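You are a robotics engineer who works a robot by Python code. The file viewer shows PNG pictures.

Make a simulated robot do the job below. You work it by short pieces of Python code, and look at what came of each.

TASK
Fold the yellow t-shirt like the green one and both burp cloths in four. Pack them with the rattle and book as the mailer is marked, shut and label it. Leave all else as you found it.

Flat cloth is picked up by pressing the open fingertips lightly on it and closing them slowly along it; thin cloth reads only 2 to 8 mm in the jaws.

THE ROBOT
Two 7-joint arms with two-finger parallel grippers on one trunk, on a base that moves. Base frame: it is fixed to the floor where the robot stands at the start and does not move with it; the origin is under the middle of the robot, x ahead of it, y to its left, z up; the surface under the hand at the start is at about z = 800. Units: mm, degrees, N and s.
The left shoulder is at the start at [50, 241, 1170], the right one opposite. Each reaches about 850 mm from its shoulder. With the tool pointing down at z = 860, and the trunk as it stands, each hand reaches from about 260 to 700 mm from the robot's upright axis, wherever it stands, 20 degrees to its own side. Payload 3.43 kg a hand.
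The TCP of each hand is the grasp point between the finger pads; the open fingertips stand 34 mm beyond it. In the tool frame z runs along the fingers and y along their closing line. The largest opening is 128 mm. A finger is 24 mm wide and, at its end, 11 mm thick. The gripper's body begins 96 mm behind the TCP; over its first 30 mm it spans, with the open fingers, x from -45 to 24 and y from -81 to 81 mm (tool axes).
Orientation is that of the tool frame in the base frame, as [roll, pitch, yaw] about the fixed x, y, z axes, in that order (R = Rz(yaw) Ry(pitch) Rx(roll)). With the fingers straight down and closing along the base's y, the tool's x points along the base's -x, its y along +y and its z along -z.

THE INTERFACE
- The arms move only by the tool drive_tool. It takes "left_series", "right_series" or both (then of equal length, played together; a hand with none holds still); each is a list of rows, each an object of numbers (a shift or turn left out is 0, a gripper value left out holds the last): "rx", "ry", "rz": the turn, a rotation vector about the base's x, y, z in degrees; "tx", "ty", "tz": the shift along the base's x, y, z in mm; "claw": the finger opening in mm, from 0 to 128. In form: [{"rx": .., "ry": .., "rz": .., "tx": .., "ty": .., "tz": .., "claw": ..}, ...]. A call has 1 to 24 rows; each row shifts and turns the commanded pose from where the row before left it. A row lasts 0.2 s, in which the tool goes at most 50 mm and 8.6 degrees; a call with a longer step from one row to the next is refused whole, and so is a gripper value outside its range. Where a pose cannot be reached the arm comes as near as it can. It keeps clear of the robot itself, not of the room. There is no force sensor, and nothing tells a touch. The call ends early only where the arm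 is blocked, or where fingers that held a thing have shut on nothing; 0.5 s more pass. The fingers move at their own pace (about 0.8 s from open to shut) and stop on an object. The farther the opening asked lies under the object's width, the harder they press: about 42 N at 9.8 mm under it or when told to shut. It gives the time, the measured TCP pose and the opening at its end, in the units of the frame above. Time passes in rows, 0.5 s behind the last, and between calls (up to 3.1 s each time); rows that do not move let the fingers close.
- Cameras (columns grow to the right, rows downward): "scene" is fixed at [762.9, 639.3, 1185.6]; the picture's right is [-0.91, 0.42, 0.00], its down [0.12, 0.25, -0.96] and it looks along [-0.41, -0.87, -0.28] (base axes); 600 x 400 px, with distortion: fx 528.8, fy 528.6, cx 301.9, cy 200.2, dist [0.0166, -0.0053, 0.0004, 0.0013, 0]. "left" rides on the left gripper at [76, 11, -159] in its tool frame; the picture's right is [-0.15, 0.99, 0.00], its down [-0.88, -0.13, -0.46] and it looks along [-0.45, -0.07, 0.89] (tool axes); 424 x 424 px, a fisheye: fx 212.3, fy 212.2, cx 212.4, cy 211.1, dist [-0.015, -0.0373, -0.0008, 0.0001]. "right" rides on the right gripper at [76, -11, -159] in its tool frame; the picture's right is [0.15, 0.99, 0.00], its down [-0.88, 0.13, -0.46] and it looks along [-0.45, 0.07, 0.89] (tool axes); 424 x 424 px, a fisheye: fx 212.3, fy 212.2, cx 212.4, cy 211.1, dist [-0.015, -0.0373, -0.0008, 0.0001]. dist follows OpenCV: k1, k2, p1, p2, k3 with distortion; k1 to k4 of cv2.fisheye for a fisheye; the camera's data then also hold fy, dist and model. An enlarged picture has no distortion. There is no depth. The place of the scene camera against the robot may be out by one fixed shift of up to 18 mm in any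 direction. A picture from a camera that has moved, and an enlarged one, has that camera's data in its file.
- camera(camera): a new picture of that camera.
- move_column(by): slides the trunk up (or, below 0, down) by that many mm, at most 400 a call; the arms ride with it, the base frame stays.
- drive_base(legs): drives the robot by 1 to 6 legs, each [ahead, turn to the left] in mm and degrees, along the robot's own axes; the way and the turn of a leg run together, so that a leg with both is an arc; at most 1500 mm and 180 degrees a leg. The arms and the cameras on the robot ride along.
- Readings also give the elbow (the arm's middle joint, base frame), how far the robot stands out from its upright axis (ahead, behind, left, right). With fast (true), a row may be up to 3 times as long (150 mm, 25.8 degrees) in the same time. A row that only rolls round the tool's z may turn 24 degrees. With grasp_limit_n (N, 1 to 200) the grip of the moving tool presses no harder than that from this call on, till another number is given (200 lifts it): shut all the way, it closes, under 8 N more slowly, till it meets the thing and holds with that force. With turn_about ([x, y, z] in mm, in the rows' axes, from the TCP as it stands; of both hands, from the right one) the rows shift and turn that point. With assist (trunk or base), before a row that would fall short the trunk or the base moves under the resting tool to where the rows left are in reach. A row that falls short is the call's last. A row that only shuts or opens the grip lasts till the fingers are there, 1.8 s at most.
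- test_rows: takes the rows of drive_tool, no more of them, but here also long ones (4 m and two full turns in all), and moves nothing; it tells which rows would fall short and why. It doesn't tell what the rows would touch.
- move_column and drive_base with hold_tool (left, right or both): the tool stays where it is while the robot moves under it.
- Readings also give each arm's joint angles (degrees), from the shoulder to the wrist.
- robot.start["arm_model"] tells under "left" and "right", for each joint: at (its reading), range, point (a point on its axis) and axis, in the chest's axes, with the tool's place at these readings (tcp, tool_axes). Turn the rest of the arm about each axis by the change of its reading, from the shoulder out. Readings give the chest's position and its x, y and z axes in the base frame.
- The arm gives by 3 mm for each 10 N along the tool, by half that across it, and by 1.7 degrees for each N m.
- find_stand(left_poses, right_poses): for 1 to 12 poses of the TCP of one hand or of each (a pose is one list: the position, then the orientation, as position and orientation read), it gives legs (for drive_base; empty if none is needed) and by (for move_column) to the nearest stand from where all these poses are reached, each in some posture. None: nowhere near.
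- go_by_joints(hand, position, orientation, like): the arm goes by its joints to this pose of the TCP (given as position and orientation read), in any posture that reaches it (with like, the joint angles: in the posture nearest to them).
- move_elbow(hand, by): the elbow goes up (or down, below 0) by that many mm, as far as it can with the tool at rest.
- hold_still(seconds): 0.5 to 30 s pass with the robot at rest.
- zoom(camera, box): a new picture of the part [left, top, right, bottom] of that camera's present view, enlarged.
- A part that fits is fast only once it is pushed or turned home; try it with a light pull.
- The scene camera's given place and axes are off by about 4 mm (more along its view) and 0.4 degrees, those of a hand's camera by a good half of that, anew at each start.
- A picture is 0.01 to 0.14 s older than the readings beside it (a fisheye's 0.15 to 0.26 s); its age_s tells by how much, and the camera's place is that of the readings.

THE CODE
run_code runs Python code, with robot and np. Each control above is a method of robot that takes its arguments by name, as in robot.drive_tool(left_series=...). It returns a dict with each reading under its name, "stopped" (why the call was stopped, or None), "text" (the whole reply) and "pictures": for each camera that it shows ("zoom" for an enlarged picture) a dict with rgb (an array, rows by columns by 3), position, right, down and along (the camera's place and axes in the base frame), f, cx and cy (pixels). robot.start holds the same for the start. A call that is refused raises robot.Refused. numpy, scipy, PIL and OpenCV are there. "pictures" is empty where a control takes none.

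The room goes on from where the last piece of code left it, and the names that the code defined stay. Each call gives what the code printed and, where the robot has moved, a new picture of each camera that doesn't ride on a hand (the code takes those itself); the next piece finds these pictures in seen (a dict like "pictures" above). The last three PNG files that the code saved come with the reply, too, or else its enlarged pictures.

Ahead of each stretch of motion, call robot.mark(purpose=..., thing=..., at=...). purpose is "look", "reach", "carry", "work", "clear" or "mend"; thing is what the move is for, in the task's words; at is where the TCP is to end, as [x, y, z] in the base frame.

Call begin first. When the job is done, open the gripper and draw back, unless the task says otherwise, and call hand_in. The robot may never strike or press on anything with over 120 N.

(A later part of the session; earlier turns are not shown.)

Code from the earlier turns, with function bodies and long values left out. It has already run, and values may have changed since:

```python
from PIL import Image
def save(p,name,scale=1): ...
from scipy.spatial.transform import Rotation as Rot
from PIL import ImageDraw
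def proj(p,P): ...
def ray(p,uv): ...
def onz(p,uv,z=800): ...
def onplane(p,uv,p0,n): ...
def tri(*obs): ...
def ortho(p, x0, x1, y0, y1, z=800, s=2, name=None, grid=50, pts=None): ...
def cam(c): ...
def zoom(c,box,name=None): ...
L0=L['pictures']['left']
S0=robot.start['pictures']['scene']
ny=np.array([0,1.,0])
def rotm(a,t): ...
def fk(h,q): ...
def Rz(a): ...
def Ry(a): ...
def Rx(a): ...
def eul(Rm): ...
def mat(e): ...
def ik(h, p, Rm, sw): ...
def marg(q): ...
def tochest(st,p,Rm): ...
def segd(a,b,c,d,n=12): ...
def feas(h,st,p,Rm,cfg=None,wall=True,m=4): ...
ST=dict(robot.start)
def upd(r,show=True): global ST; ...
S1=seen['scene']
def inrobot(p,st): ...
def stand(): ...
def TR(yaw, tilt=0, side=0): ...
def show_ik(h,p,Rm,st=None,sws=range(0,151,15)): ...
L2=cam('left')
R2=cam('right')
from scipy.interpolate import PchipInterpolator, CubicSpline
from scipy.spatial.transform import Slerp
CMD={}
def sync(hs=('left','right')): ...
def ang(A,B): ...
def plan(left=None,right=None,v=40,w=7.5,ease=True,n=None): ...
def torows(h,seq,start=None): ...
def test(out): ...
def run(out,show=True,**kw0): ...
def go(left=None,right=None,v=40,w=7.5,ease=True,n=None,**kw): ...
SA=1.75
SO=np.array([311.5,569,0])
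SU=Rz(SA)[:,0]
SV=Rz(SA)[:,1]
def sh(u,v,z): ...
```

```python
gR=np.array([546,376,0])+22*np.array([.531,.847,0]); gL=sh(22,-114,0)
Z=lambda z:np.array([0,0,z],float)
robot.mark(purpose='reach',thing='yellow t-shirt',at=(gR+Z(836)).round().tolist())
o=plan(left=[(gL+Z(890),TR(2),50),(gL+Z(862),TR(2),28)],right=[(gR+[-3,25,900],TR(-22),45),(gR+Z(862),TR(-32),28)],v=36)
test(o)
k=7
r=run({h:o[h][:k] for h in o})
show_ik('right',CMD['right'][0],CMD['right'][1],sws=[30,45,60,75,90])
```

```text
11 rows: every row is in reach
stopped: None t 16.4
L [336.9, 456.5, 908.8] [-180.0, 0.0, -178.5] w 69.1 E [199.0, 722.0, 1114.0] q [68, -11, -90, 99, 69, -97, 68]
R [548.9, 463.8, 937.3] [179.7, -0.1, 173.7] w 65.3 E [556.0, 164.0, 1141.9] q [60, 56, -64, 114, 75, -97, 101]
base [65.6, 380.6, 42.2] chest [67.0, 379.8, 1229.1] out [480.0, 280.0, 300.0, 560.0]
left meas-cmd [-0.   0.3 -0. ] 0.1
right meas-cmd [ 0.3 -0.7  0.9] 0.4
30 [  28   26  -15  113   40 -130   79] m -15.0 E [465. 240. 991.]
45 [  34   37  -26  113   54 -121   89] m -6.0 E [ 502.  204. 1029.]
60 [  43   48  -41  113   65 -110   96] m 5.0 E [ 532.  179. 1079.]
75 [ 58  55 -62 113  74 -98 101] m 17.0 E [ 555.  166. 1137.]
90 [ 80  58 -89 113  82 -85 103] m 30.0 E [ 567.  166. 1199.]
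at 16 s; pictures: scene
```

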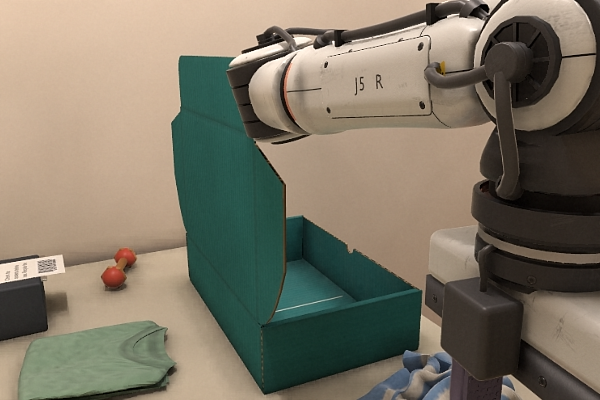

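```python
S2=seen['scene']
print('box BL bottom now',onz(S2,(264.5,394)), 'FL',onz(S2,(418,350)),' before',onz(S1,(272.5,397.5)),onz(S1,(425.5,352)), 'BR',onz(S2,(190.5,282)))
def jac(h,q):
    p,Rm,P,A=fk(h,q);return np.vstack([np.cross(A,p-P).T,A.T*200]),p,Rm
def simik(h,q,seq,st,null=None):
    q=np.array(q,float);qs=[]
    for p,Rm,c in seq:
        pc,Rc=tochest(st,p,Rm)
        for it in range(8):
            J,p0,R0_=jac(h,q);e=np.r_[pc-p0,200*Rot.from_matrix(Rc@R0_.T).as_rotvec()]
            Jp=np.linalg.pinv(J);dq=np.degrees(Jp@e)*0.6
            if null is not None: dq+=(np.eye(7)-Jp@J)@null(q)
            q+=dq
        qs.append(q.copy())
    return np.array(qs)
st=stand()
print(simik('right',[64.4,20.6,-51.7,88.2,62.5,-115.2,53.2],o['right'][:7],st)[-1].round(),ST['right_joint angles'])
print(simik('left',[68,-10,-86,101,70,-101,66],o['left'][:7],st)[-1].round(),ST['left_joint angles'])
za=zoom('scene',[150,40,330,240],'a.png')
```

```text
box BL bottom now [579.95635628 143.44097798 800.        ] FL [362.139574   142.36234092 800.        ]  before [573.93540673 153.23953921 800.        ] [356.12139758 150.38074657 800.        ] BR [ 585.23807161 -194.04926024  800.        ]
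[  39.   45.  -36.  113.   62. -113.   95.] [59.8, 56.1, -63.6, 113.6, 75.2, -96.6, 101.3]
[ 66. -11. -89.  99.  67. -99.  67.] [67.5, -10.6, -90.2, 99.2, 68.7, -97.3, 67.8]
at 16 s; pictures: a.png
```

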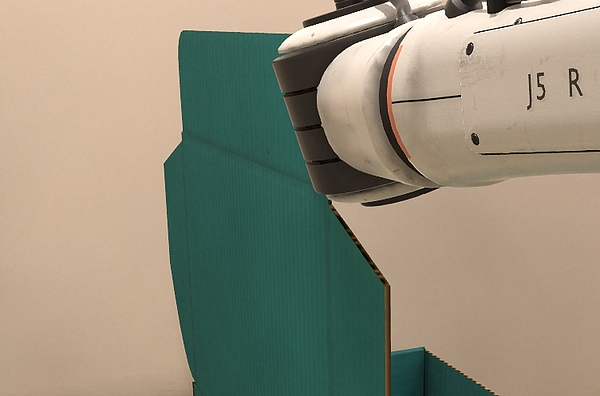

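```python
OBS={'lid':([578,-200,800],[590,145,1178]),'flap':([575,145,900],[586,222,1075]),'flapR':([580,-280,900],[590,-200,1075]),
'wall':([190,825,0],[1000,1000,2000]),'frame':([105,812,0],[195,1000,2000]),'door':([-700,872,0],[110,1000,2000]),'rwall':([-900,-600,0],[1000,-412,2000]),'far':([915,-600,0],[1100,1000,2000])}
def boxd(P,b):
    P=np.atleast_2d(P);return np.linalg.norm(np.maximum(0,np.maximum(np.array(b[0])-P,P-np.array(b[1]))),axis=-1)
SWF=np.arange(10,126,5)
def armeval(h,st,p,Rm,swmin=0,j6=-96):
    pc,Rc=tochest(st,p,Rm);r=ik(h,pc,Rc,SWF)
    if r is None: return None
    q,E,W=r;qq=np.where((q[:,0,5]<0)[:,None],q[:,0],q[:,1])
    ok=(qq[:,5]>=j6)&(SWF>=swmin)&(marg(qq)>3)
    if not ok.any() or qq[0,3]<24: return None
    i=np.argmax(ok);Q=Rz(st[2]);o_=np.array([st[0],st[1],st[3]])
    Ew=Q@E[i]+o_;Ww=Q@W+o_;Sw=Q@np.array([50,241*(1 if h=='left' else -1),0])+o_
    t=np.linspace(0,1,7)[:,None];pts=np.vstack([Sw+(Ew-Sw)*t,Ew+(Ww-Ew)*t]);rad=np.r_[[60]*6,72,72,60,[55]*5]
    cl={k:(boxd(pts,b)-rad).min() for k,b in OBS.items()};k=min(cl,key=cl.get)
    return dict(cl=cl[k],k=k,sw=SWF[i],E=Ew,W=Ww,q=qq[i],pts=pts,m=marg(qq[i]))
def standscore(st,seq,swmins=(0,75)):
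    worst=(999,'')
    for i,(pl,pr) in enumerate(seq):
        for swmin in swmins:
            es=[]
            for h,pp in(('left',pl),('right',pr)):
                if pp is None: continue
                e=armeval(h,st,pp[0],pp[1],swmin)
                if e is None: return (-999,f'{h}{i} reach')
                es.append(e)
                if e['cl']<worst[0]: worst=(round(e['cl']),f"{h}{i} {e['k']} sw{e['sw']}")
            if len(es)==2:
                d=np.linalg.norm(es[0]['pts'][5:,None]-es[1]['pts'][None,5:],axis=-1).min()-125
                if d<worst[0]: worst=(round(d),f'arms{i}')
    return worst
def seqA(dy=0):
    return [(([337,455,836],TR(2)),([530,400,836],TR(-30))),(([336,493-dy,880],TR(2)),([530,493-dy,930],TR(0))),(([335,535-dy,850],TR(2)),([525,585-dy,850],TR(20)))]
def seqB(dy=0):
    return [(([328,682-dy,836],TR(2)),([515,735-dy,836],TR(30))),(([329,645-dy,880],TR(2)),([518,645-dy,930],TR(0))),(([330,605-dy,850],TR(2)),([520,555-dy,850],TR(-20)))]
import itertools
def search(seq,xs,ys,hs,zs=(1230,),top=6,swmins=(0,75)):
    res=[]
    for x,y,hd,z in itertools.product(xs,ys,hs,zs):
        if x+40*np.cos(np.radians(hd))+180*abs(np.sin(np.radians(hd)))>265: continue
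        res.append((standscore((x,y,hd,z),seq,swmins),(x,y,hd,z)))
    res.sort(key=lambda r:-r[0][0])
    for r in res[:top]: print(r)
    print()
import time;t0=time.time()
xs=range(-20,121,35);ys=range(240,421,30);hs=(15,25,35,42,50,58)
search(seqA(),xs,ys,hs);search(seqB(),xs,ys,hs);search(seqB(),xs,ys,hs,swmins=(0,));search(seqA(120)+seqB(120),xs,ys,hs);print(time.time()-t0)
```

```text
((33, 'left2 frame sw75'), (-20, 330, 42, 1230))
((27, 'arms2'), (-20, 300, 42, 1230))
((25, 'right0 flap sw75'), (-20, 270, 50, 1230))
((24, 'right1 lid sw75'), (-20, 300, 50, 1230))
((18, 'left2 frame sw75'), (-20, 360, 42, 1230))
((16, 'arms2'), (-20, 240, 50, 1230))

((20, 'right2 flap sw75'), (-20, 360, 58, 1230))
((12, 'arms0'), (-20, 330, 58, 1230))
((-6, 'right2 flap sw75'), (15, 390, 58, 1230))
((-7, 'left1 frame sw75'), (-20, 390, 50, 1230))
((-9, 'right2 flap sw75'), (15, 330, 58, 1230))
((-9, 'left1 frame sw75'), (15, 360, 50, 1230))

((27, 'arms0'), (-20, 360, 58, 1230))
((12, 'arms0'), (-20, 330, 58, 1230))
((4, 'left1 frame sw65'), (-20, 390, 50, 1230))
((2, 'left1 frame sw65'), (15, 360, 50, 1230))
((1, 'right2 flap sw65'), (15, 360, 58, 1230))
((-1, 'right2 flap sw65'), (15, 330, 58, 1230))

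((2, 'right1 lid sw80'), (15, 300, 42, 1230))
((-5, 'left3 frame sw75'), (-20, 330, 35, 1230))
((-5, 'right1 lid sw80'), (15, 270, 42, 1230))
((-5, 'left3 frame sw75'), (15, 300, 35, 1230))
((-16, 'right1 lid sw80'), (15, 270, 50, 1230))
((-21, 'left3 frame sw75'), (50, 300, 35, 1230))

2.255272388458252
at 16 s; pictures: none, as the robot has not moved
```

```python
def report(st,seq,sws=(0,75,105,120,135)):
    for i,(pl,pr) in enumerate(seq):
        for h,pp in(('left',pl),('right',pr)):
            if pp is None: continue
            s=''
            for sw in sws:
                e=armeval(h,st,pp[0],pp[1],sw)
                s+=' | none' if e is None else f" | sw{e['sw']} {e['k']} {e['cl']:.0f} m{e['m']:.0f} E{e['E'].round().astype(int).tolist()}"
            print(i,h[0],s)
SWF=np.arange(10,141,5)
report(stand(),seqA()+seqB(),sws=(0,75,115,130))
```

```text
0 l  | sw65 frame 30 m13 E[178, 710, 1066] | sw75 frame 22 m13 E[194, 718, 1098] | none | none
0 r  | sw70 lid 9 m23 E[497, 101, 1070] | sw75 lid -2 m26 E[508, 101, 1089] | sw115 lid -7 m14 E[566, 154, 1241] | none
1 l  | sw70 frame -7 m19 E[177, 747, 1098] | sw75 frame -12 m19 E[183, 752, 1115] | sw115 frame 14 m11 E[219, 729, 1261] | sw130 frame 48 m5 E[224, 696, 1308]
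1 r  | sw80 lid -21 m22 E[565, 195, 1155] | sw80 lid -21 m22 E[565, 195, 1155] | sw115 lid 72 m19 E[569, 225, 1297] | sw130 lid 133 m3 E[552, 256, 1349]
2 l  | sw65 frame -25 m19 E[143, 765, 1067] | sw75 frame -37 m25 E[157, 777, 1101] | sw115 frame -15 m16 E[205, 756, 1243] | sw130 frame 20 m9 E[217, 723, 1289]
2 r  | sw65 flap 5 m21 E[531, 285, 1074] | sw75 flap 4 m27 E[547, 286, 1106] | sw115 lid 120 m25 E[562, 327, 1237] | sw130 lid 163 m10 E[548, 356, 1279]
3 l  | sw65 frame -48 m21 E[63, 824, 1062] | sw75 frame -60 m28 E[73, 840, 1095] | sw115 frame -72 m24 E[130, 840, 1234] | sw130 frame -72 m12 E[154, 814, 1279]
3 r  | sw15 wall 35 m11 E[404, 456, 1060] | sw75 wall 35 m24 E[473, 442, 1125] | sw115 wall 35 m21 E[475, 460, 1188] | sw130 wall 35 m14 E[466, 472, 1208]
4 l  | sw70 frame -59 m19 E[92, 829, 1096] | sw75 frame -64 m23 E[97, 836, 1114] | sw115 frame -72 m27 E[141, 828, 1263] | sw130 frame -58 m16 E[159, 798, 1311]
4 r  | sw75 flap 76 m21 E[545, 346, 1149] | sw75 flap 76 m21 E[545, 346, 1149] | sw115 wall 125 m29 E[544, 366, 1275] | sw130 wall 125 m15 E[525, 384, 1315]
5 l  | sw65 frame -61 m19 E[103, 801, 1066] | sw75 frame -72 m26 E[116, 815, 1100] | sw115 frame -64 m25 E[169, 804, 1244] | sw130 frame -33 m16 E[187, 773, 1291]
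5 r  | sw65 flap -17 m20 E[532, 255, 1069] | sw75 flap -21 m27 E[549, 256, 1103] | sw115 lid 98 m23 E[569, 302, 1241] | sw130 lid 146 m9 E[555, 333, 1286]
at 16 s; pictures: none, as the robot has not moved
```

```python
def standscore(st,seq,swmins=dict(left=(0,75),right=(0,75))):
    worst=(999,'')
    for i,(pl,pr) in enumerate(seq):
        for j in range(2):
            es=[]
            for h,pp in(('left',pl),('right',pr)):
                if pp is None: continue
                e=armeval(h,st,pp[0],pp[1],swmins[h][j])
                if e is None: return (-999,f'{h}{i} reach')
                es.append(e)
                if e['cl']<worst[0]: worst=(round(e['cl']),f"{h}{i} {e['k']} sw{e['sw']}")
            if len(es)==2:
                d=np.linalg.norm(es[0]['pts'][5:,None]-es[1]['pts'][None,5:],axis=-1).min()-115
                if d<worst[0]: worst=(round(d),f'arms{i}')
    return worst
UP=dict(left=(0,75),right=(115,125));OUT=dict(left=(0,75),right=(0,75))
xs=range(-70,121,25);ys=range(220,421,20);hs=(25,35,42,48,54,60,66)
for nm,sq in [('AB',seqA()+seqB()),('AB120',seqA(120)+seqB(120)),('B',seqB()),('B120',seqB(120))]:
    print(nm,'up');search(sq,xs,ys,hs,swmins=UP,top=4)
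    print(nm,'out');search(sq,xs,ys,hs,swmins=OUT,top=4)
```

```text
AB up
((-65, 'left5 frame sw75'), (105, 340, 42, 1230))
((-72, 'left3 door sw75'), (30, 420, 35, 1230))
((-72, 'left4 frame sw70'), (55, 400, 35, 1230))
((-72, 'left4 frame sw75'), (80, 380, 35, 1230))

AB out
((-18, 'right1 lid sw80'), (30, 320, 54, 1230))
((-22, 'left4 frame sw75'), (55, 340, 48, 1230))
((-24, 'left4 frame sw75'), (30, 360, 48, 1230))
((-26, 'right5 flap sw65'), (55, 320, 54, 1230))

AB120 up
((11, 'right0 lid sw115'), (5, 280, 42, 1230))
((1, 'right0 lid sw115'), (5, 240, 48, 1230))
((-4, 'right0 lid sw115'), (30, 280, 42, 1230))
((-5, 'right0 lid sw115'), (30, 260, 42, 1230))

AB120 out
((11, 'right1 lid sw80'), (5, 300, 42, 1230))
((11, 'left3 frame sw75'), (5, 320, 42, 1230))
((6, 'right1 lid sw80'), (5, 280, 42, 1230))
((-6, 'right1 lid sw80'), (30, 320, 42, 1230))

B up
((35, 'right0 wall sw115'), (-45, 360, 54, 1230))
((35, 'right0 wall sw115'), (-20, 320, 60, 1230))
((35, 'right0 wall sw115'), (5, 300, 60, 1230))
((35, 'right0 wall sw115'), (5, 320, 60, 1230))

B out
((20, 'arms0'), (-20, 360, 54, 1230))
((17, 'right2 flap sw75'), (-20, 320, 60, 1230))
((17, 'left1 frame sw75'), (-20, 380, 54, 1230))
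((13, 'arms0'), (-45, 360, 54, 1230))

B120 up
((50, 'right2 lid sw115'), (-45, 320, 48, 1230))
((47, 'arms0'), (-45, 300, 48, 1230))
((40, 'arms0'), (-45, 320, 42, 1230))
((39, 'arms0'), (-45, 280, 48, 1230))

B120 out
((37, 'right1 flap sw75'), (-20, 340, 48, 1230))
((36, 'right2 lid sw75'), (-20, 320, 48, 1230))
((32, 'right2 lid sw75'), (-20, 300, 48, 1230))
((29, 'arms0'), (-45, 320, 48, 1230))
at 16 s; pictures: none, as the robot has not moved
```

```python
def swivel(h):
    st=stand();pc,Rc=tochest(st,ST[h+'_position'],mat(ST[h+'_orientation']));sw=np.arange(0,160,1)
    q,E,W=ik(h,pc,Rc,sw);Ew=E@Rz(st[2]).T+[st[0],st[1],st[3]];return int(sw[np.argmin(np.linalg.norm(Ew-ST[h+'_elbow'],axis=1))])
print(swivel('left'),swivel('right'))
robot.mark(purpose='mend',thing='elbow clear of the mailer lid',at=CMD['right'][0].round().tolist())
r=upd(robot.drive_base(legs=[[-100,0]],hold_tool='both'))
print(swivel('left'),swivel('right'))
report(stand(),seqA(),sws=(0,75,85))
```

```text
70 76
stopped: None t 19.1
L [336.1, 456.2, 909.5] [-179.9, 0.0, -178.4] w 69.1 E [123.0, 668.0, 1130.0] q [71, -8, -86, 84, 70, -94, 50]
R [547.6, 464.2, 936.8] [179.9, -0.1, 174.0] w 65.3 E [488.0, 171.0, 1139.0] q [66, 43, -64, 88, 72, -98, 88]
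base [-9.3, 312.6, 42.1] chest [-8.1, 311.7, 1229.1] out [580.0, 280.0, 300.0, 510.0]
72 72
0 l  | sw55 frame 105 m13 E[97, 635, 1053] | sw75 frame 82 m14 E[118, 658, 1106] | sw85 frame 78 m13 E[128, 662, 1134]
0 r  | sw65 flap 37 m22 E[448, 111, 1064] | sw75 flap 29 m28 E[466, 107, 1097] | sw85 lid 26 m35 E[480, 109, 1131]
1 l  | sw65 frame 62 m19 E[100, 678, 1094] | sw75 frame 51 m19 E[108, 689, 1124] | sw85 frame 46 m19 E[116, 694, 1155]
1 r  | sw75 lid 30 m20 E[489, 196, 1147] | sw75 lid 30 m20 E[489, 196, 1147] | sw85 lid 23 m27 E[497, 195, 1180]
2 l  | sw60 frame 56 m19 E[76, 687, 1068] | sw75 frame 35 m24 E[89, 706, 1110] | sw85 frame 29 m24 E[98, 712, 1140]
2 r  | sw50 flap 98 m21 E[425, 302, 1076] | sw75 flap 78 m31 E[453, 295, 1124] | sw85 flap 82 m36 E[460, 297, 1145]
at 19 s; pictures: scene
```

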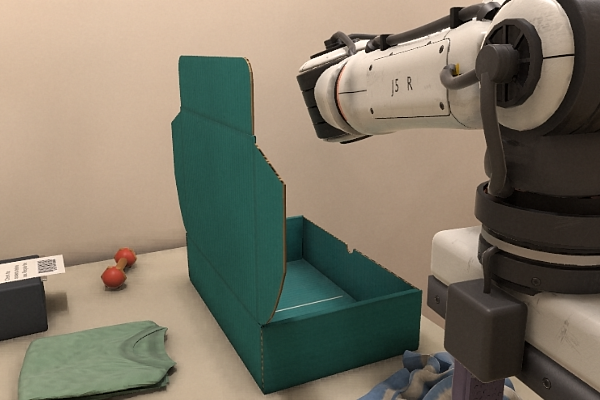

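```python
gR=np.array([533,384.5,0])+22*np.array([.531,.847,0])
robot.mark(purpose='reach',thing='yellow t-shirt',at=(gR+Z(836)).round().tolist())
r=go(left=[(gL+Z(860),TR(2),28)],right=[(gR+Z(860),TR(-32),28)],v=36)
print(swivel('left'),swivel('right'))
def tips(h,p=None,Rm=None,w=None):
    p=np.array(ST[h+'_position']) if p is None else p;Rm=mat(ST[h+'_orientation']) if Rm is None else Rm;w=ST[h+'_width'] if w is None else w
    return [[p+Rm@np.array([x,s*y,34]) for x,y in((-12,w/2),(12,w/2),(12,w/2+11),(-12,w/2+11))] for s in(1,-1)]
def overlay(p,polys,name,scale=2,cols=('red','red','cyan','cyan','lime','lime')):
    im=Image.fromarray(p['rgb'].astype(np.uint8));im=im.resize((im.width*scale,im.height*scale),Image.LANCZOS);d=ImageDraw.Draw(im)
    for i,pl in enumerate(polys):
        uv=(proj(p,np.array(pl))+0.5)*scale;d.line([tuple(x) for x in uv]+[tuple(uv[0])],fill=cols[i%len(cols)],width=1)
    im.save(name)
def tipview(h,name,zt=None,box=(140,110,290,260)):
    z=zoom(h,list(box));T=tips(h);polys=list(T)
    if zt is not None: polys+=[[np.array([q[0],q[1],zt]) for q in t] for t in T]
    overlay(z,polys,name);return z
zl=tipview('left','a.png',804);zr=tipview('right','b.png',804)
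```

```text
5 rows: every row is in reach
stopped: None t 20.6
L [335.6, 455.9, 860.7] [-179.9, -0.1, -178.1] w 28.2 E [117.0, 661.0, 1107.0] q [66, -9, -90, 80, 66, -90, 48]
R [543.2, 402.5, 860.5] [179.8, 0.0, 148.1] w 27.8 E [473.0, 110.0, 1111.0] q [53, 52, -63, 94, 68, -88, 112]
base [-9.4, 312.5, 42.1] chest [-8.4, 311.5, 1229.1] out [540.0, 280.0, 300.0, 540.0]
left meas-cmd [-1.4  0.2  0.7] 0.2
right meas-cmd [-1.5 -0.6  0.5] 0.2
72 76
at 21 s; pictures: scene, a.png, b.png
```

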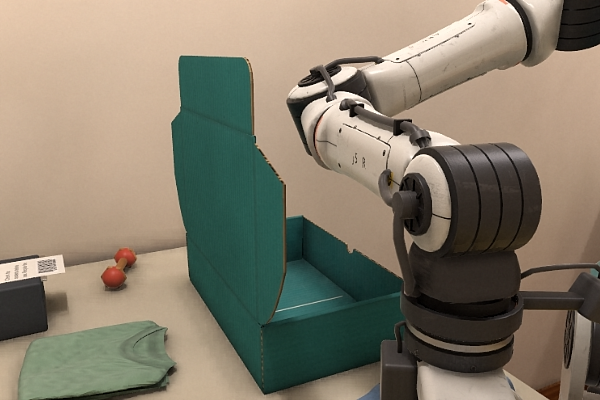

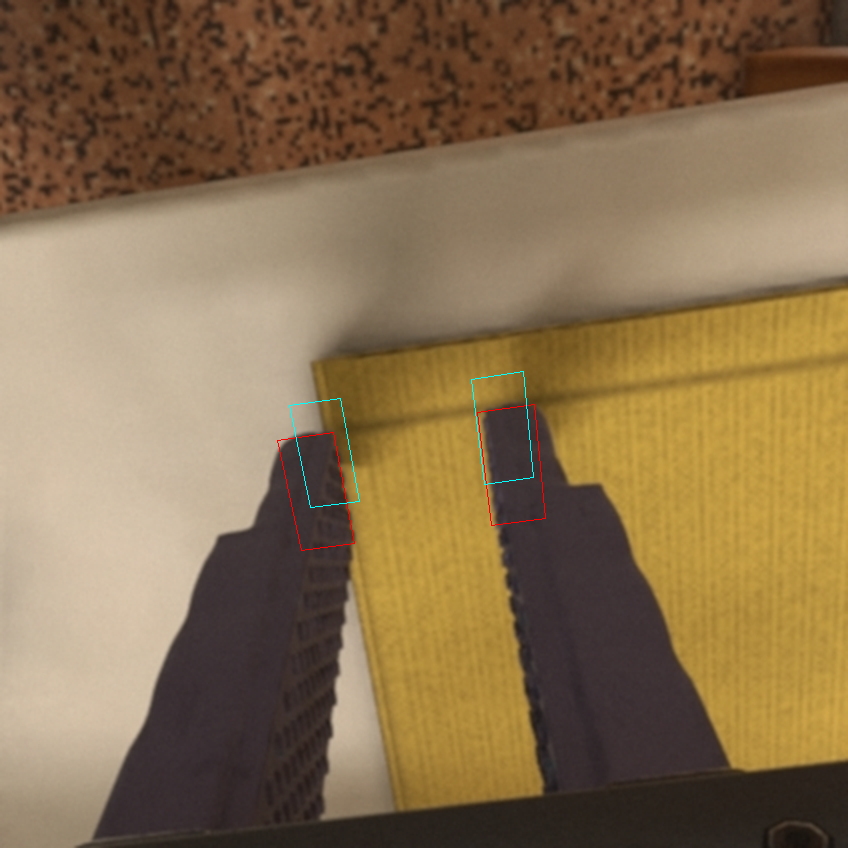

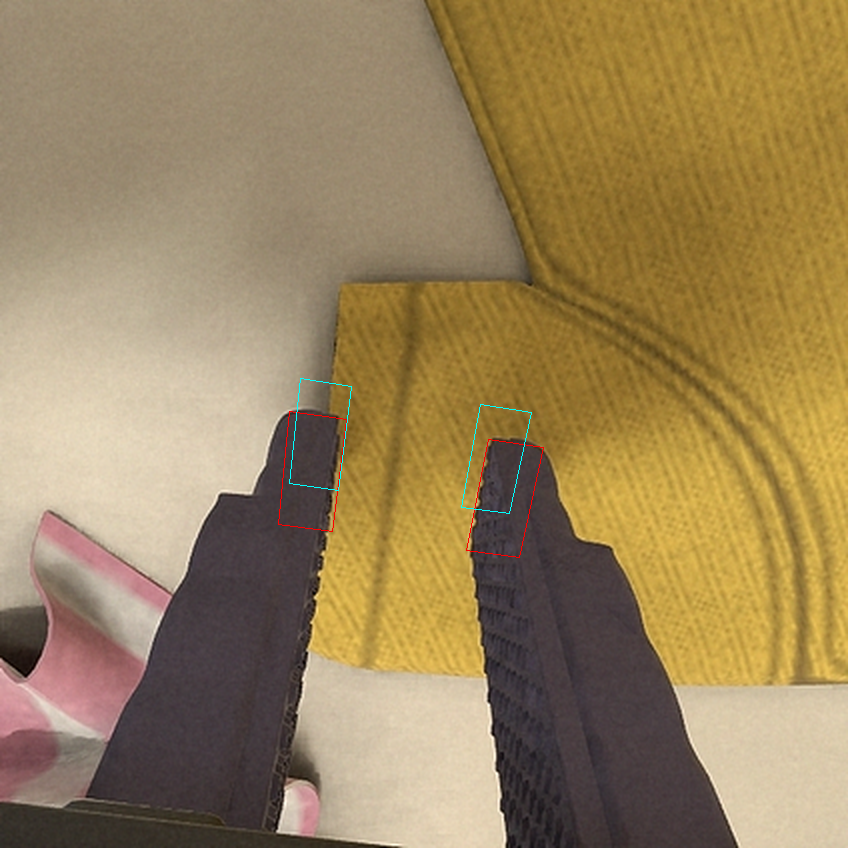

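```python
for h in CMD: CMD[h][0]=np.array(ST[h+'_position'],float)
nR=np.array([.531,.847,0])
pL=CMD['left'][0]*[1,1,0]+3*SV; pR=CMD['right'][0]*[1,1,0]+3*nR
r=go(left=[(pL+Z(835.5),None,None)],right=[(pR+Z(835.5),None,None)],n=3)
zl=tipview('left','a.png');zr=tipview('right','b.png')
```

```text
3 rows: every row is in reach
stopped: None t 21.6
L [336.0, 458.5, 836.4] [-179.9, -0.1, -178.0] w 28.2 E [113.0, 658.0, 1096.0] q [64, -9, -92, 78, 65, -87, 47]
R [545.0, 405.1, 836.7] [179.8, 0.0, 148.2] w 27.8 E [469.0, 115.0, 1102.0] q [51, 50, -63, 91, 66, -86, 111]
base [-9.4, 312.5, 42.1] chest [-8.9, 311.1, 1229.3] out [540.0, 280.0, 300.0, 540.0]
left meas-cmd [ 0.5 -0.4  0.9] 0.1
right meas-cmd [0.2 0.1 1.2] 0.3
at 22 s; pictures: scene, a.png, b.png
```

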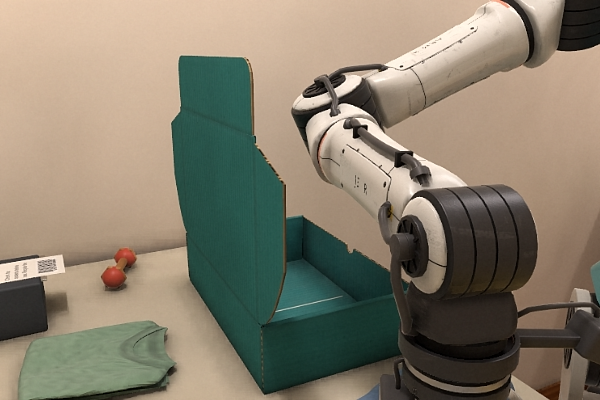

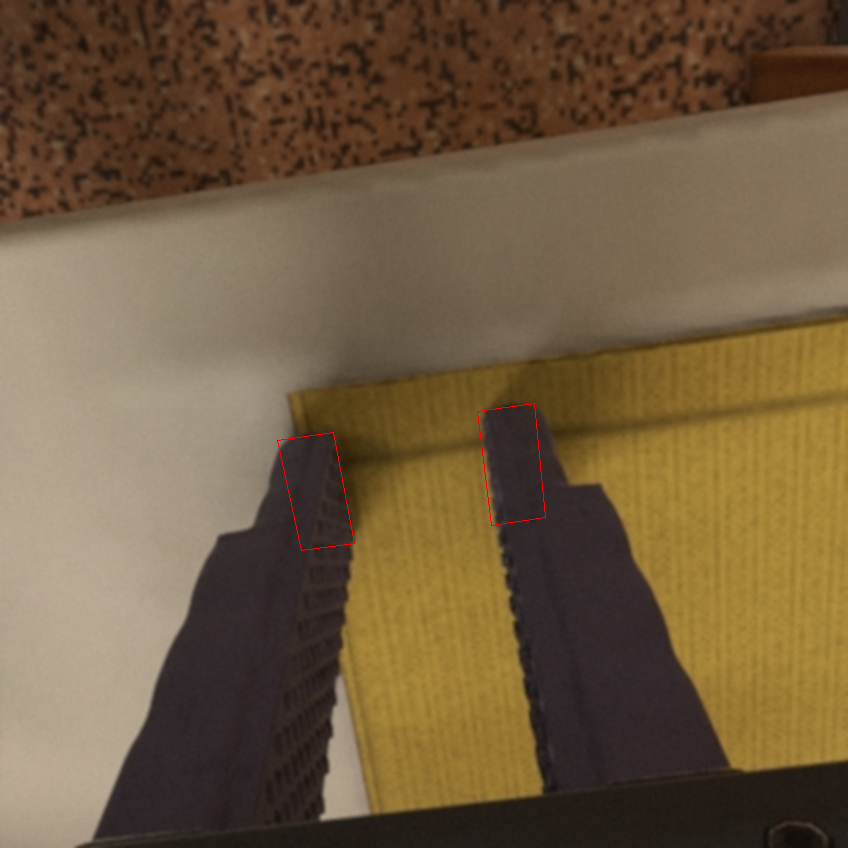

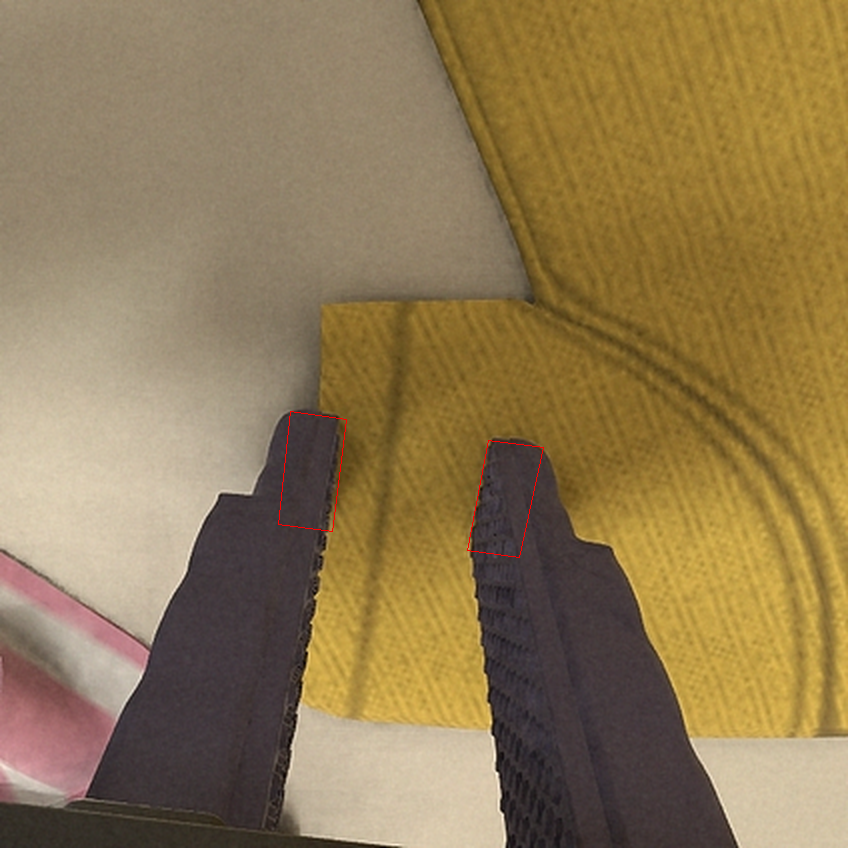

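```python
def pinchseq(h,dz,shift,steps=(22,16,10,4,0),lag=1,pre=1):
    p,Rm,c=CMD[h];seq=[];n=len(steps)
    for i in range(pre): seq.append((p+Z(dz),Rm,c))
    for i in range(n+lag+1):
        f=np.clip((i+1-lag)/(n-1),0,1)
        seq.append((p+Z(dz)+np.array(shift)*f,Rm,steps[min(i,n-1)]))
    return seq
robot.mark(purpose='work',thing='yellow t-shirt',at=(pR+Z(835)).round().tolist())
r=run({'left':pinchseq('left',-2,9*SV),'right':pinchseq('right',-2,9*nR)})
zl=tipview('left','a.png');zr=tipview('right','b.png')
```

```text
stopped: None t 28.1
L [335.6, 465.6, 836.3] [-179.7, 0.2, -178.3] w 3.2 E [109.0, 664.0, 1096.0] q [64, -7, -91, 78, 65, -87, 46]
R [549.4, 412.7, 836.6] [179.7, 0.0, 148.1] w 3.2 E [470.0, 124.0, 1100.0] q [52, 48, -63, 89, 66, -86, 110]
base [-9.4, 312.5, 42.1] chest [-9.4, 310.9, 1229.1] out [550.0, 280.0, 300.0, 530.0]
left meas-cmd [ 0.4 -2.3  2.8] 0.5
right meas-cmd [-0.2  0.   3.1] 0.3
at 28 s; pictures: scene, a.png, b.png
```

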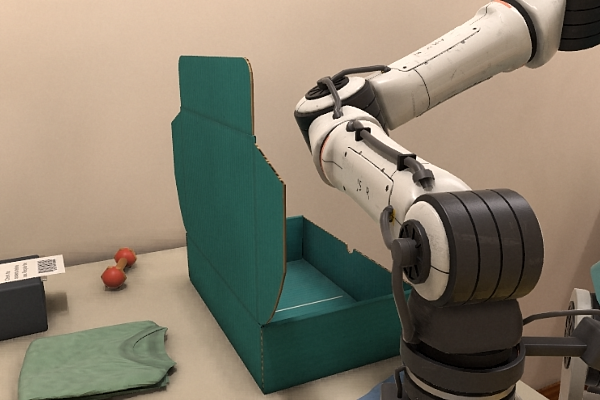

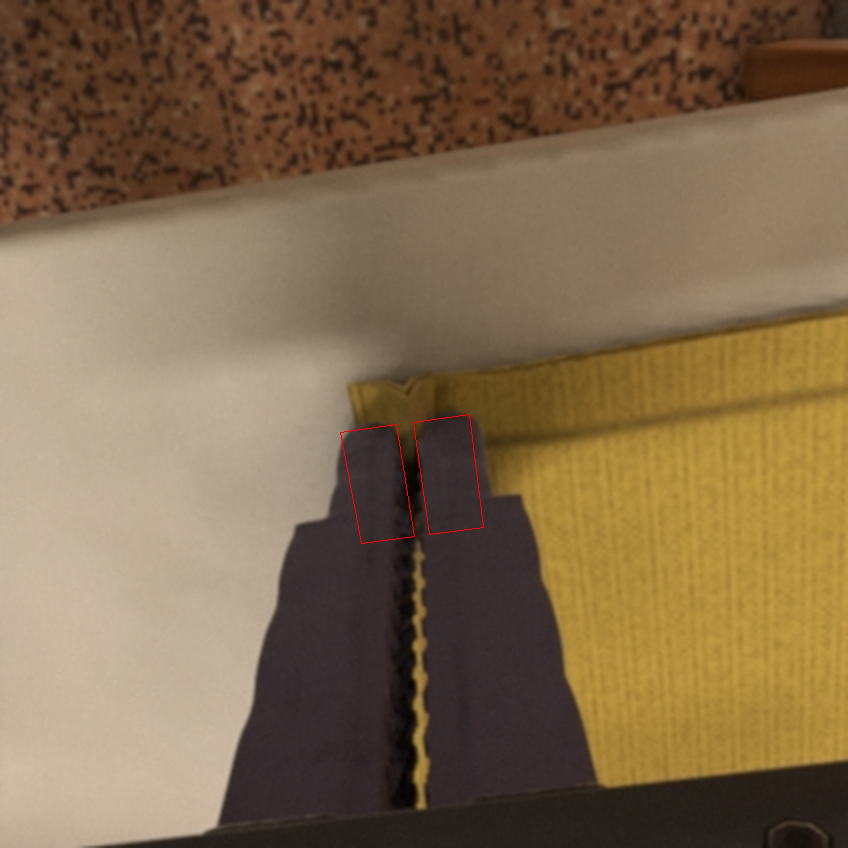

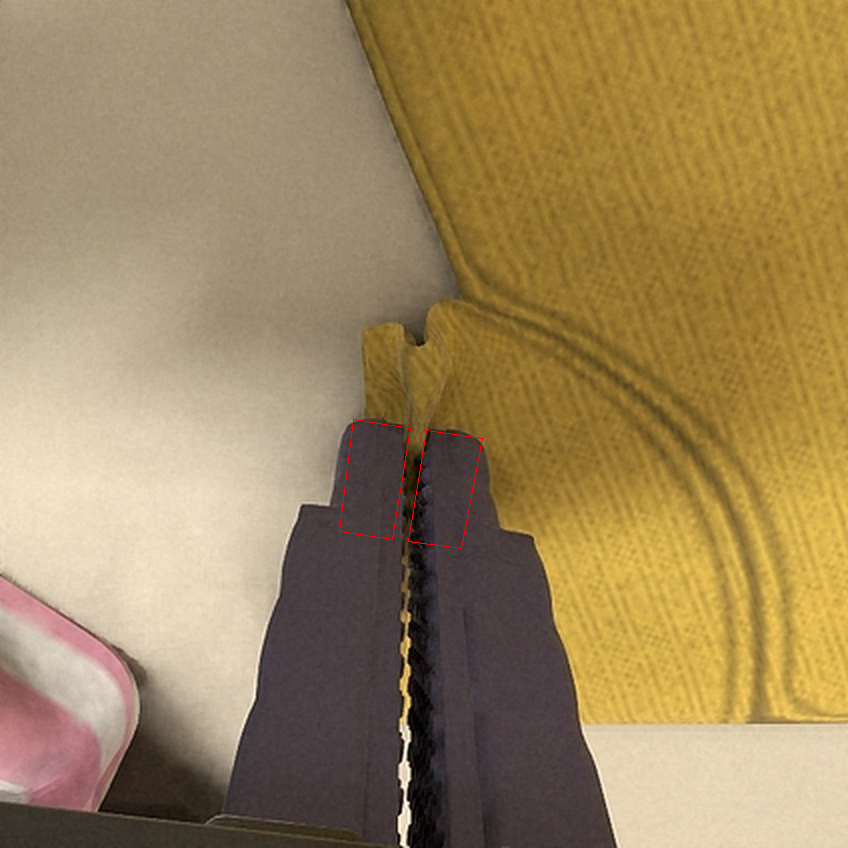

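```python
def seqC(dy,xe=635):
    yc=572-dy
    return [(([335,yc+52,836],TR(-88,10)),([337,yc-52,836],TR(92,10))),
            (([485,yc+56,950],TR(-88,10)),([487,yc-48,950],TR(92,10))),
            (([xe,yc+60,850],TR(-88,10)),([xe,yc-44,850],TR(92,10)))]
st=stand()
for dy in (100,125):
    print('dy',dy)
    report(st,[(([338,465-dy,845],TR(2)),([549,412-dy+10,880],TR(-20)))]+seqA(dy)[1:]+seqB(dy),sws=(0,75))
xs=range(-20,181,25);ys=range(160,341,20);hs=(0,8,15,22,30)
for dy in (100,125): search(seqC(dy),xs,ys,hs,swmins=OUT,top=4)
```

```text
dy 100
0 l  | none | none
0 r  | sw70 flap 16 m20 E[441, 42, 1096] | sw75 flap 17 m23 E[449, 39, 1114]
1 l  | sw65 frame 126 m5 E[133, 614, 1099] | sw75 frame 118 m5 E[142, 622, 1127]
1 r  | sw80 lid 22 m23 E[484, 96, 1158] | sw80 lid 22 m23 E[484, 96, 1158]
2 l  | sw60 frame 107 m11 E[109, 633, 1071] | sw75 frame 92 m11 E[125, 648, 1112]
2 r  | sw60 flap 50 m19 E[453, 194, 1067] | sw75 flap 33 m28 E[476, 189, 1110]
3 l  | sw60 frame 46 m21 E[54, 705, 1063] | sw75 frame 23 m29 E[66, 725, 1104]
3 r  | sw10 wall 135 m15 E[355, 381, 1077] | sw75 wall 135 m28 E[413, 358, 1130]
4 l  | sw70 frame 31 m22 E[80, 713, 1108] | sw75 frame 25 m25 E[83, 718, 1123]
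4 r  | sw75 flap 53 m21 E[480, 247, 1153] | sw75 flap 53 m21 E[480, 247, 1153]
5 l  | sw60 frame 67 m19 E[83, 675, 1067] | sw75 frame 47 m21 E[97, 693, 1110]
5 r  | sw65 flap 44 m21 E[459, 161, 1075] | sw75 lid 32 m27 E[475, 158, 1106]
dy 125
0 l  | none | none
0 r  | sw70 flap 11 m19 E[430, 22, 1094] | sw75 flap 12 m23 E[437, 18, 1113]
1 l  | none | none
1 r  | sw80 lid 29 m22 E[477, 72, 1157] | sw80 lid 29 m22 E[477, 72, 1157]
2 l  | sw60 frame 123 m8 E[117, 617, 1073] | sw75 frame 109 m8 E[133, 631, 1113]
2 r  | sw65 flap 43 m21 E[460, 167, 1077] | sw75 lid 32 m28 E[475, 164, 1107]
3 l  | sw60 frame 51 m21 E[62, 696, 1062] | sw75 frame 29 m27 E[75, 716, 1104]
3 r  | sw30 flap 153 m19 E[384, 340, 1060] | sw75 flap 108 m33 E[435, 325, 1122]
4 l  | sw70 frame 40 m22 E[89, 701, 1108] | sw75 frame 35 m23 E[93, 706, 1123]
4 r  | sw75 flap 45 m21 E[485, 222, 1149] | sw75 flap 45 m21 E[485, 222, 1149]
5 l  | sw60 frame 78 m18 E[92, 662, 1068] | sw75 frame 61 m18 E[106, 679, 1110]
5 r  | sw65 flap 43 m20 E[456, 137, 1072] | sw75 lid 34 m27 E[472, 134, 1104]
((6, 'right1 lid sw75'), (105, 200, 15, 1230))
((6, 'left1 wall sw75'), (130, 220, 8, 1230))
((0, 'left0 frame sw75'), (105, 220, 15, 1230))
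((-10, 'right1 lid sw75'), (130, 180, 15, 1230))

((-1, 'left0 frame sw75'), (105, 220, 8, 1230))
((-6, 'right2 flap sw75'), (80, 220, 15, 1230))
((-7, 'right2 flap sw75'), (105, 180, 15, 1230))
((-12, 'right2 flap sw50'), (130, 200, 8, 1230))
at 28 s; pictures: none, as the robot has not moved
```

```python
pl=np.array(ST['left_position']);pr=np.array(ST['right_position'])
robot.mark(purpose='work',thing='yellow t-shirt',at=[549,350,895])
o=plan(left=[(pl+[0,-8,10],None,None),(pl+[0,-74,16],None,None)],right=[(pr+[0,-4,22],TR(-30),None),(pr+[-2,-62,62],TR(-24),None)],v=22)
test(o)
r=run(o)
print(swivel('left'),swivel('right'))
L3=cam('left');R3=cam('right');save(L3,'l.png',2);save(R3,'r.png',2)
```

```text
6 rows: left hand would fall short: row 6 (row 6: the arm would meet the robot's body; short by 12.0 mm and 0.0 degrees; no clear posture reaches the last pose from here; it does with the tool turned by [-15.0, -1.0, 0.0] degrees about the base axes; with assist the robot looks for a place from which the rows are in reach)
stopped: None t 29.9
L [336.2, 403.7, 852.6] [-179.9, 0.1, -178.1] w 3.2 E [133.0, 626.0, 1108.0] q [66, -16, -93, 76, 66, -88, 53]
R [547.3, 350.7, 899.0] [179.8, -0.1, 156.2] w 3.2 E [469.0, 60.0, 1142.0] q [53, 62, -61, 103, 73, -90, 102]
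base [-9.4, 312.5, 42.1] chest [-8.3, 311.4, 1229.8] out [510.0, 280.0, 300.0, 580.0]
left meas-cmd [ 0.6 12.1  0.3] 0.2
right meas-cmd [-0.1 -0.   0.4] 0.3
73 80
at 30 s; pictures: scene, l.png, r.png
```

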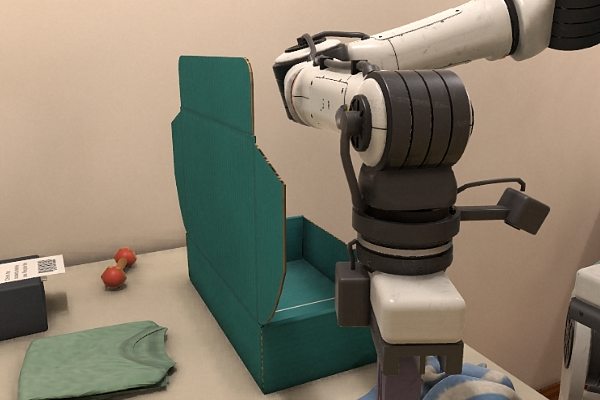

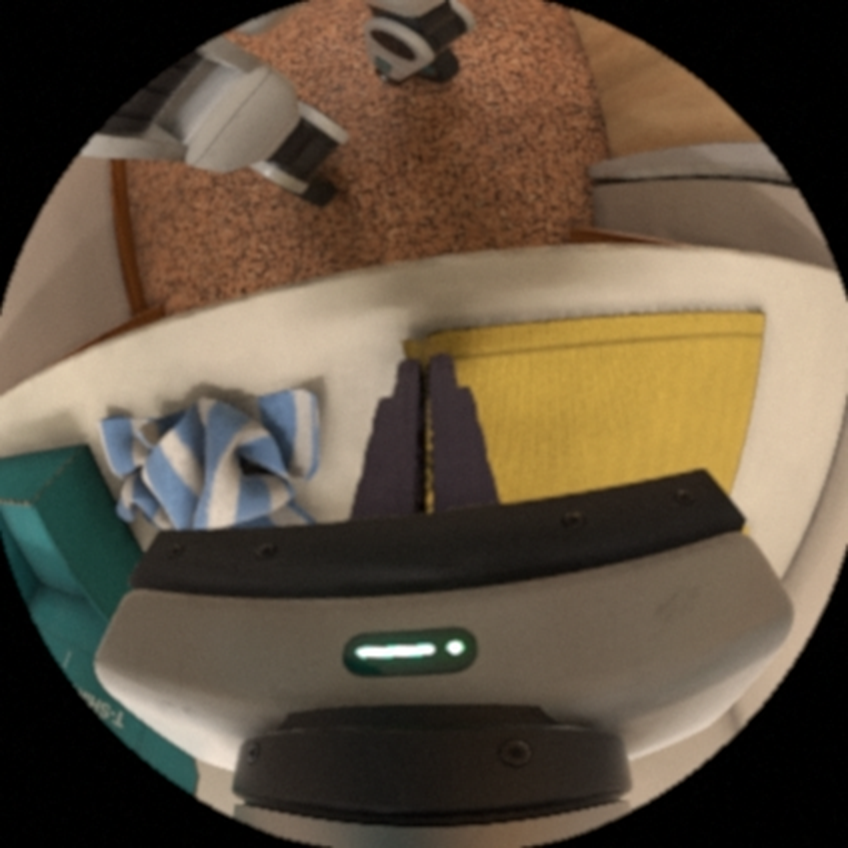

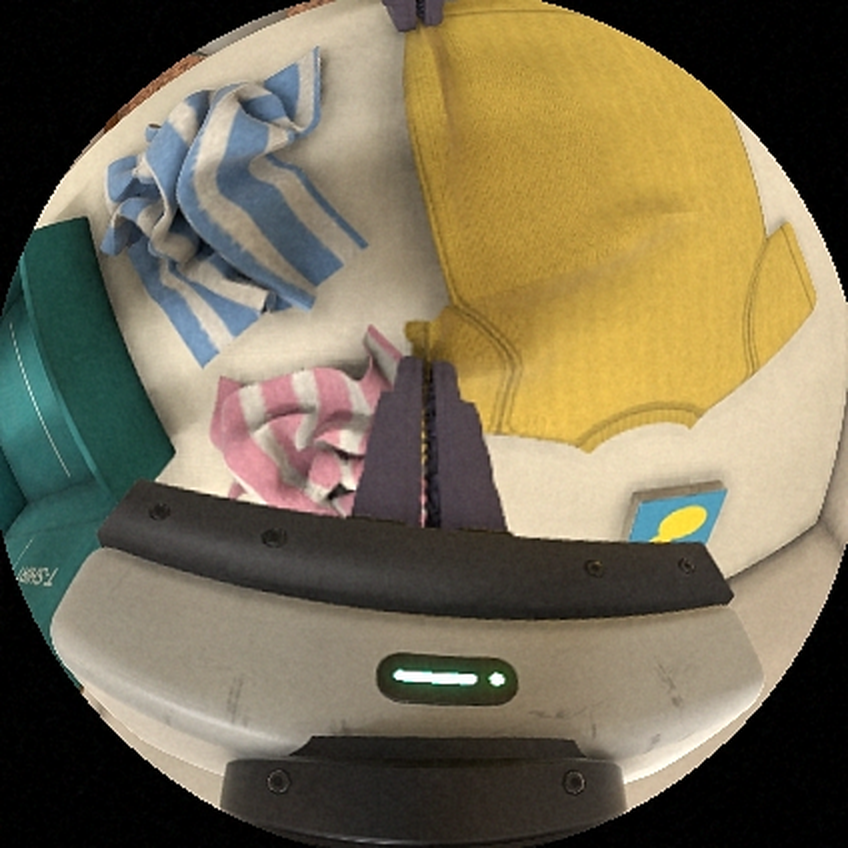

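```python
ortho(R3,270,850,150,820,z=804,s=1.5,name='a.png',grid=50)
for nm,uv in dict(neckR=(586,451),neckL=(692,429),cuffLlo=(785,221),cuffLhi=(817,300),armpL=(767,240)).items(): print(nm,onz(R3,np.array(uv)/2-.25,804).round())
print('hemL',onz(L3,np.array((764,311))/2-.25,804).round(), 'side',onz(L3,np.array((735,487))/2-.25,804).round(),'hem mid',onz(L3,np.array((600,314))/2-.25,804).round())
```

```text
neckR [652. 445. 804.]
neckL [660. 541. 804.]
cuffLlo [497. 671. 804.]
cuffLhi [571. 719. 804.]
armpL [514. 637. 804.]
hemL [310. 627. 804.] side [449. 632. 804.] hem mid [313. 498. 804.]
at 30 s; pictures: a.png
```

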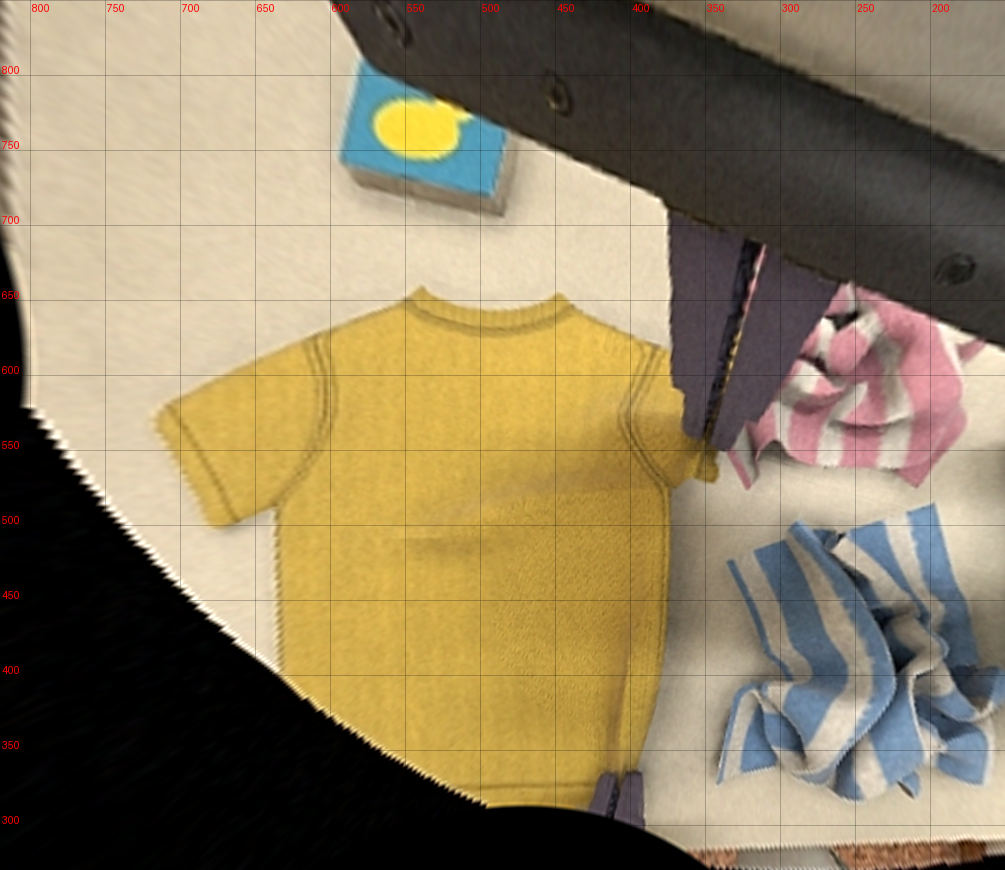

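```python
SA=2.1;SO=np.array([314.5,492,0]);SU=Rz(SA)[:,0];SV=Rz(SA)[:,1]
def tip(p,Rm,c=None): return (np.array(p,float)-34*Rm[:,2],Rm,c)
CMD['left'][0]=np.array(ST['left_position'],float)
robot.mark(purpose='work',thing='yellow t-shirt',at=[548,515,855])
o=plan(left=[tip([336,414,825],TR(2,0,-12)),tip([336,428,824],TR(2,0,-27)),tip([336,438,817],TR(2,0,-40))],
       right=[tip([548,412,886],TR(-4,0,-4)),tip([548,474,869],TR(16,0,-12)),tip([548,506,826],TR(32,0,-20))],v=24,w=6)
assert test(o)
e=armeval('left',stand(),*o['left'][-1][:2],75);print(e['cl'],e['k']);e=armeval('right',stand(),*o['right'][-1][:2],80);print(e['cl'],e['k'])
r=run(o)
print(swivel('left'),swivel('right'))
L4=cam('left');R4=cam('right');save(L4,'l.png',2);save(R4,'r.png',2)
```

```text
11 rows: every row is in reach
30.07771635788997 frame
77.81924849804608 flap
stopped: None t 32.5
L [334.3, 459.1, 843.2] [-139.9, 0.2, -177.7] w 3.2 E [41.0, 701.0, 1044.0] q [52, 6, -74, 74, 89, -74, 17]
R [542.0, 516.2, 858.0] [-159.9, 0.1, -148.0] w 3.2 E [454.0, 290.0, 1121.0] q [68, 20, -79, 63, 58, -99, 53]
base [-9.4, 312.5, 42.1] chest [-8.5, 311.6, 1229.9] out [610.0, 280.0, 320.0, 400.0]
left meas-cmd [-0.9 -0.7  0.2] 0.4
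right meas-cmd [0.2 0.3 0.1] 0.1
58 76
at 33 s; pictures: scene, l.png, r.png
```

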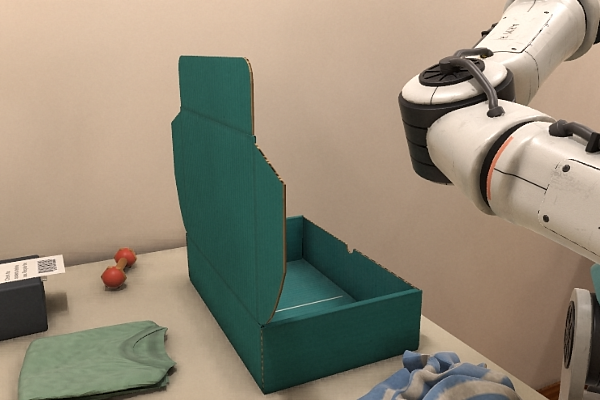

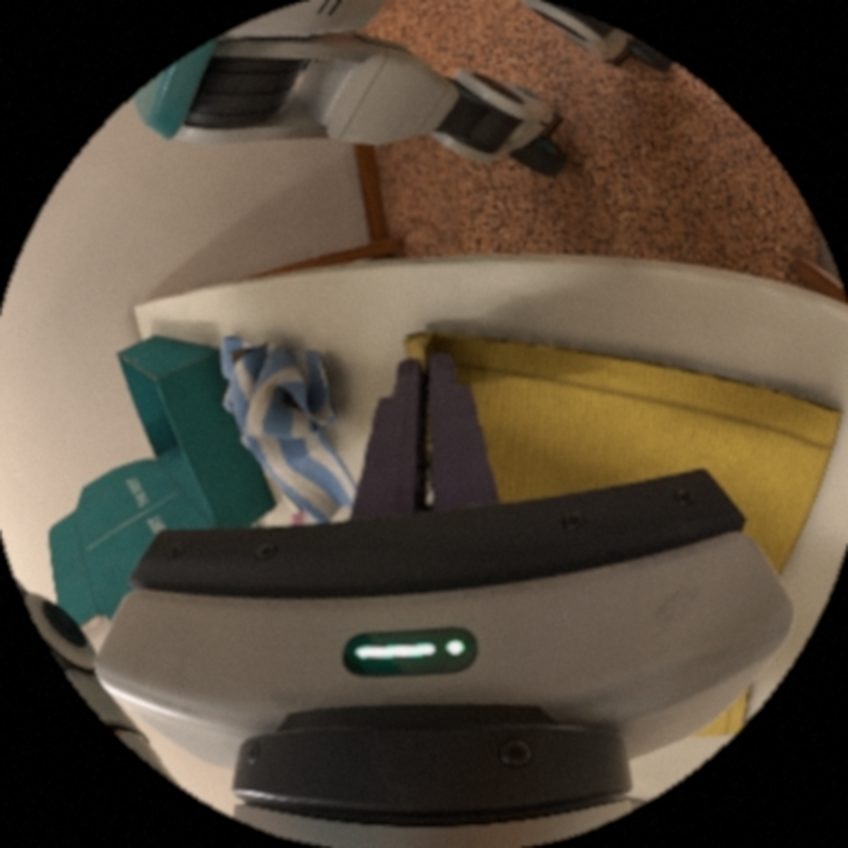

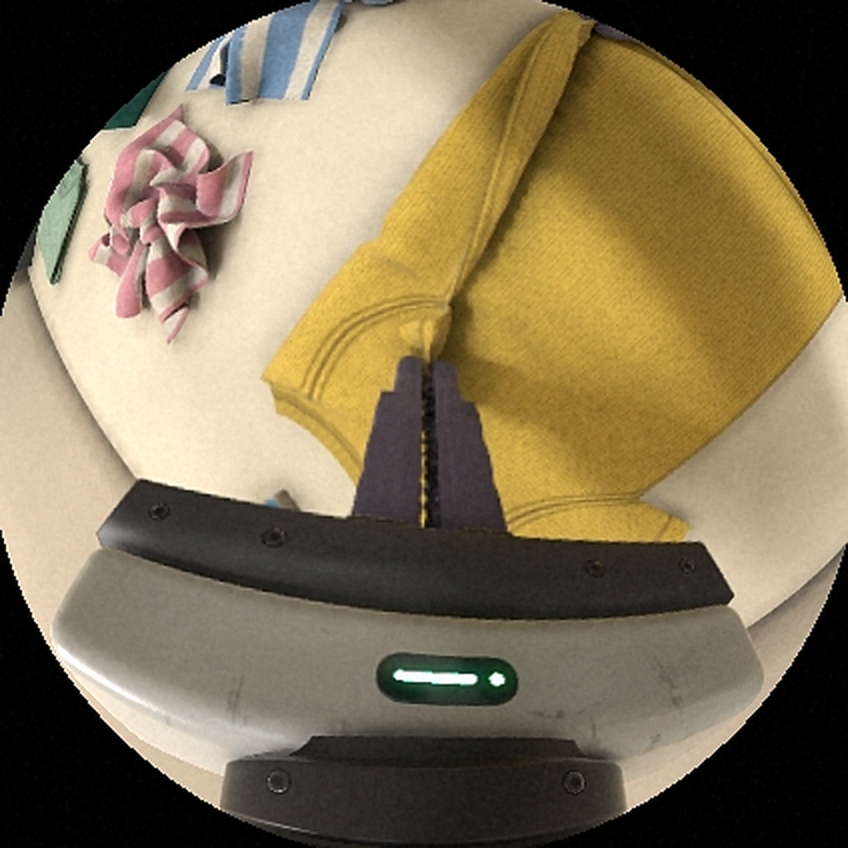

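```python
ortho(R4,280,720,330,720,z=805,s=2.4,name='a.png',grid=25)
zl=zoom('left',[170,140,260,230]);save(zl,'b.png',2)
zr=zoom('right',[150,90,280,220]);save(zr,'c.png',2)
```

```text
at 33 s; pictures: a.png, b.png, c.png
```

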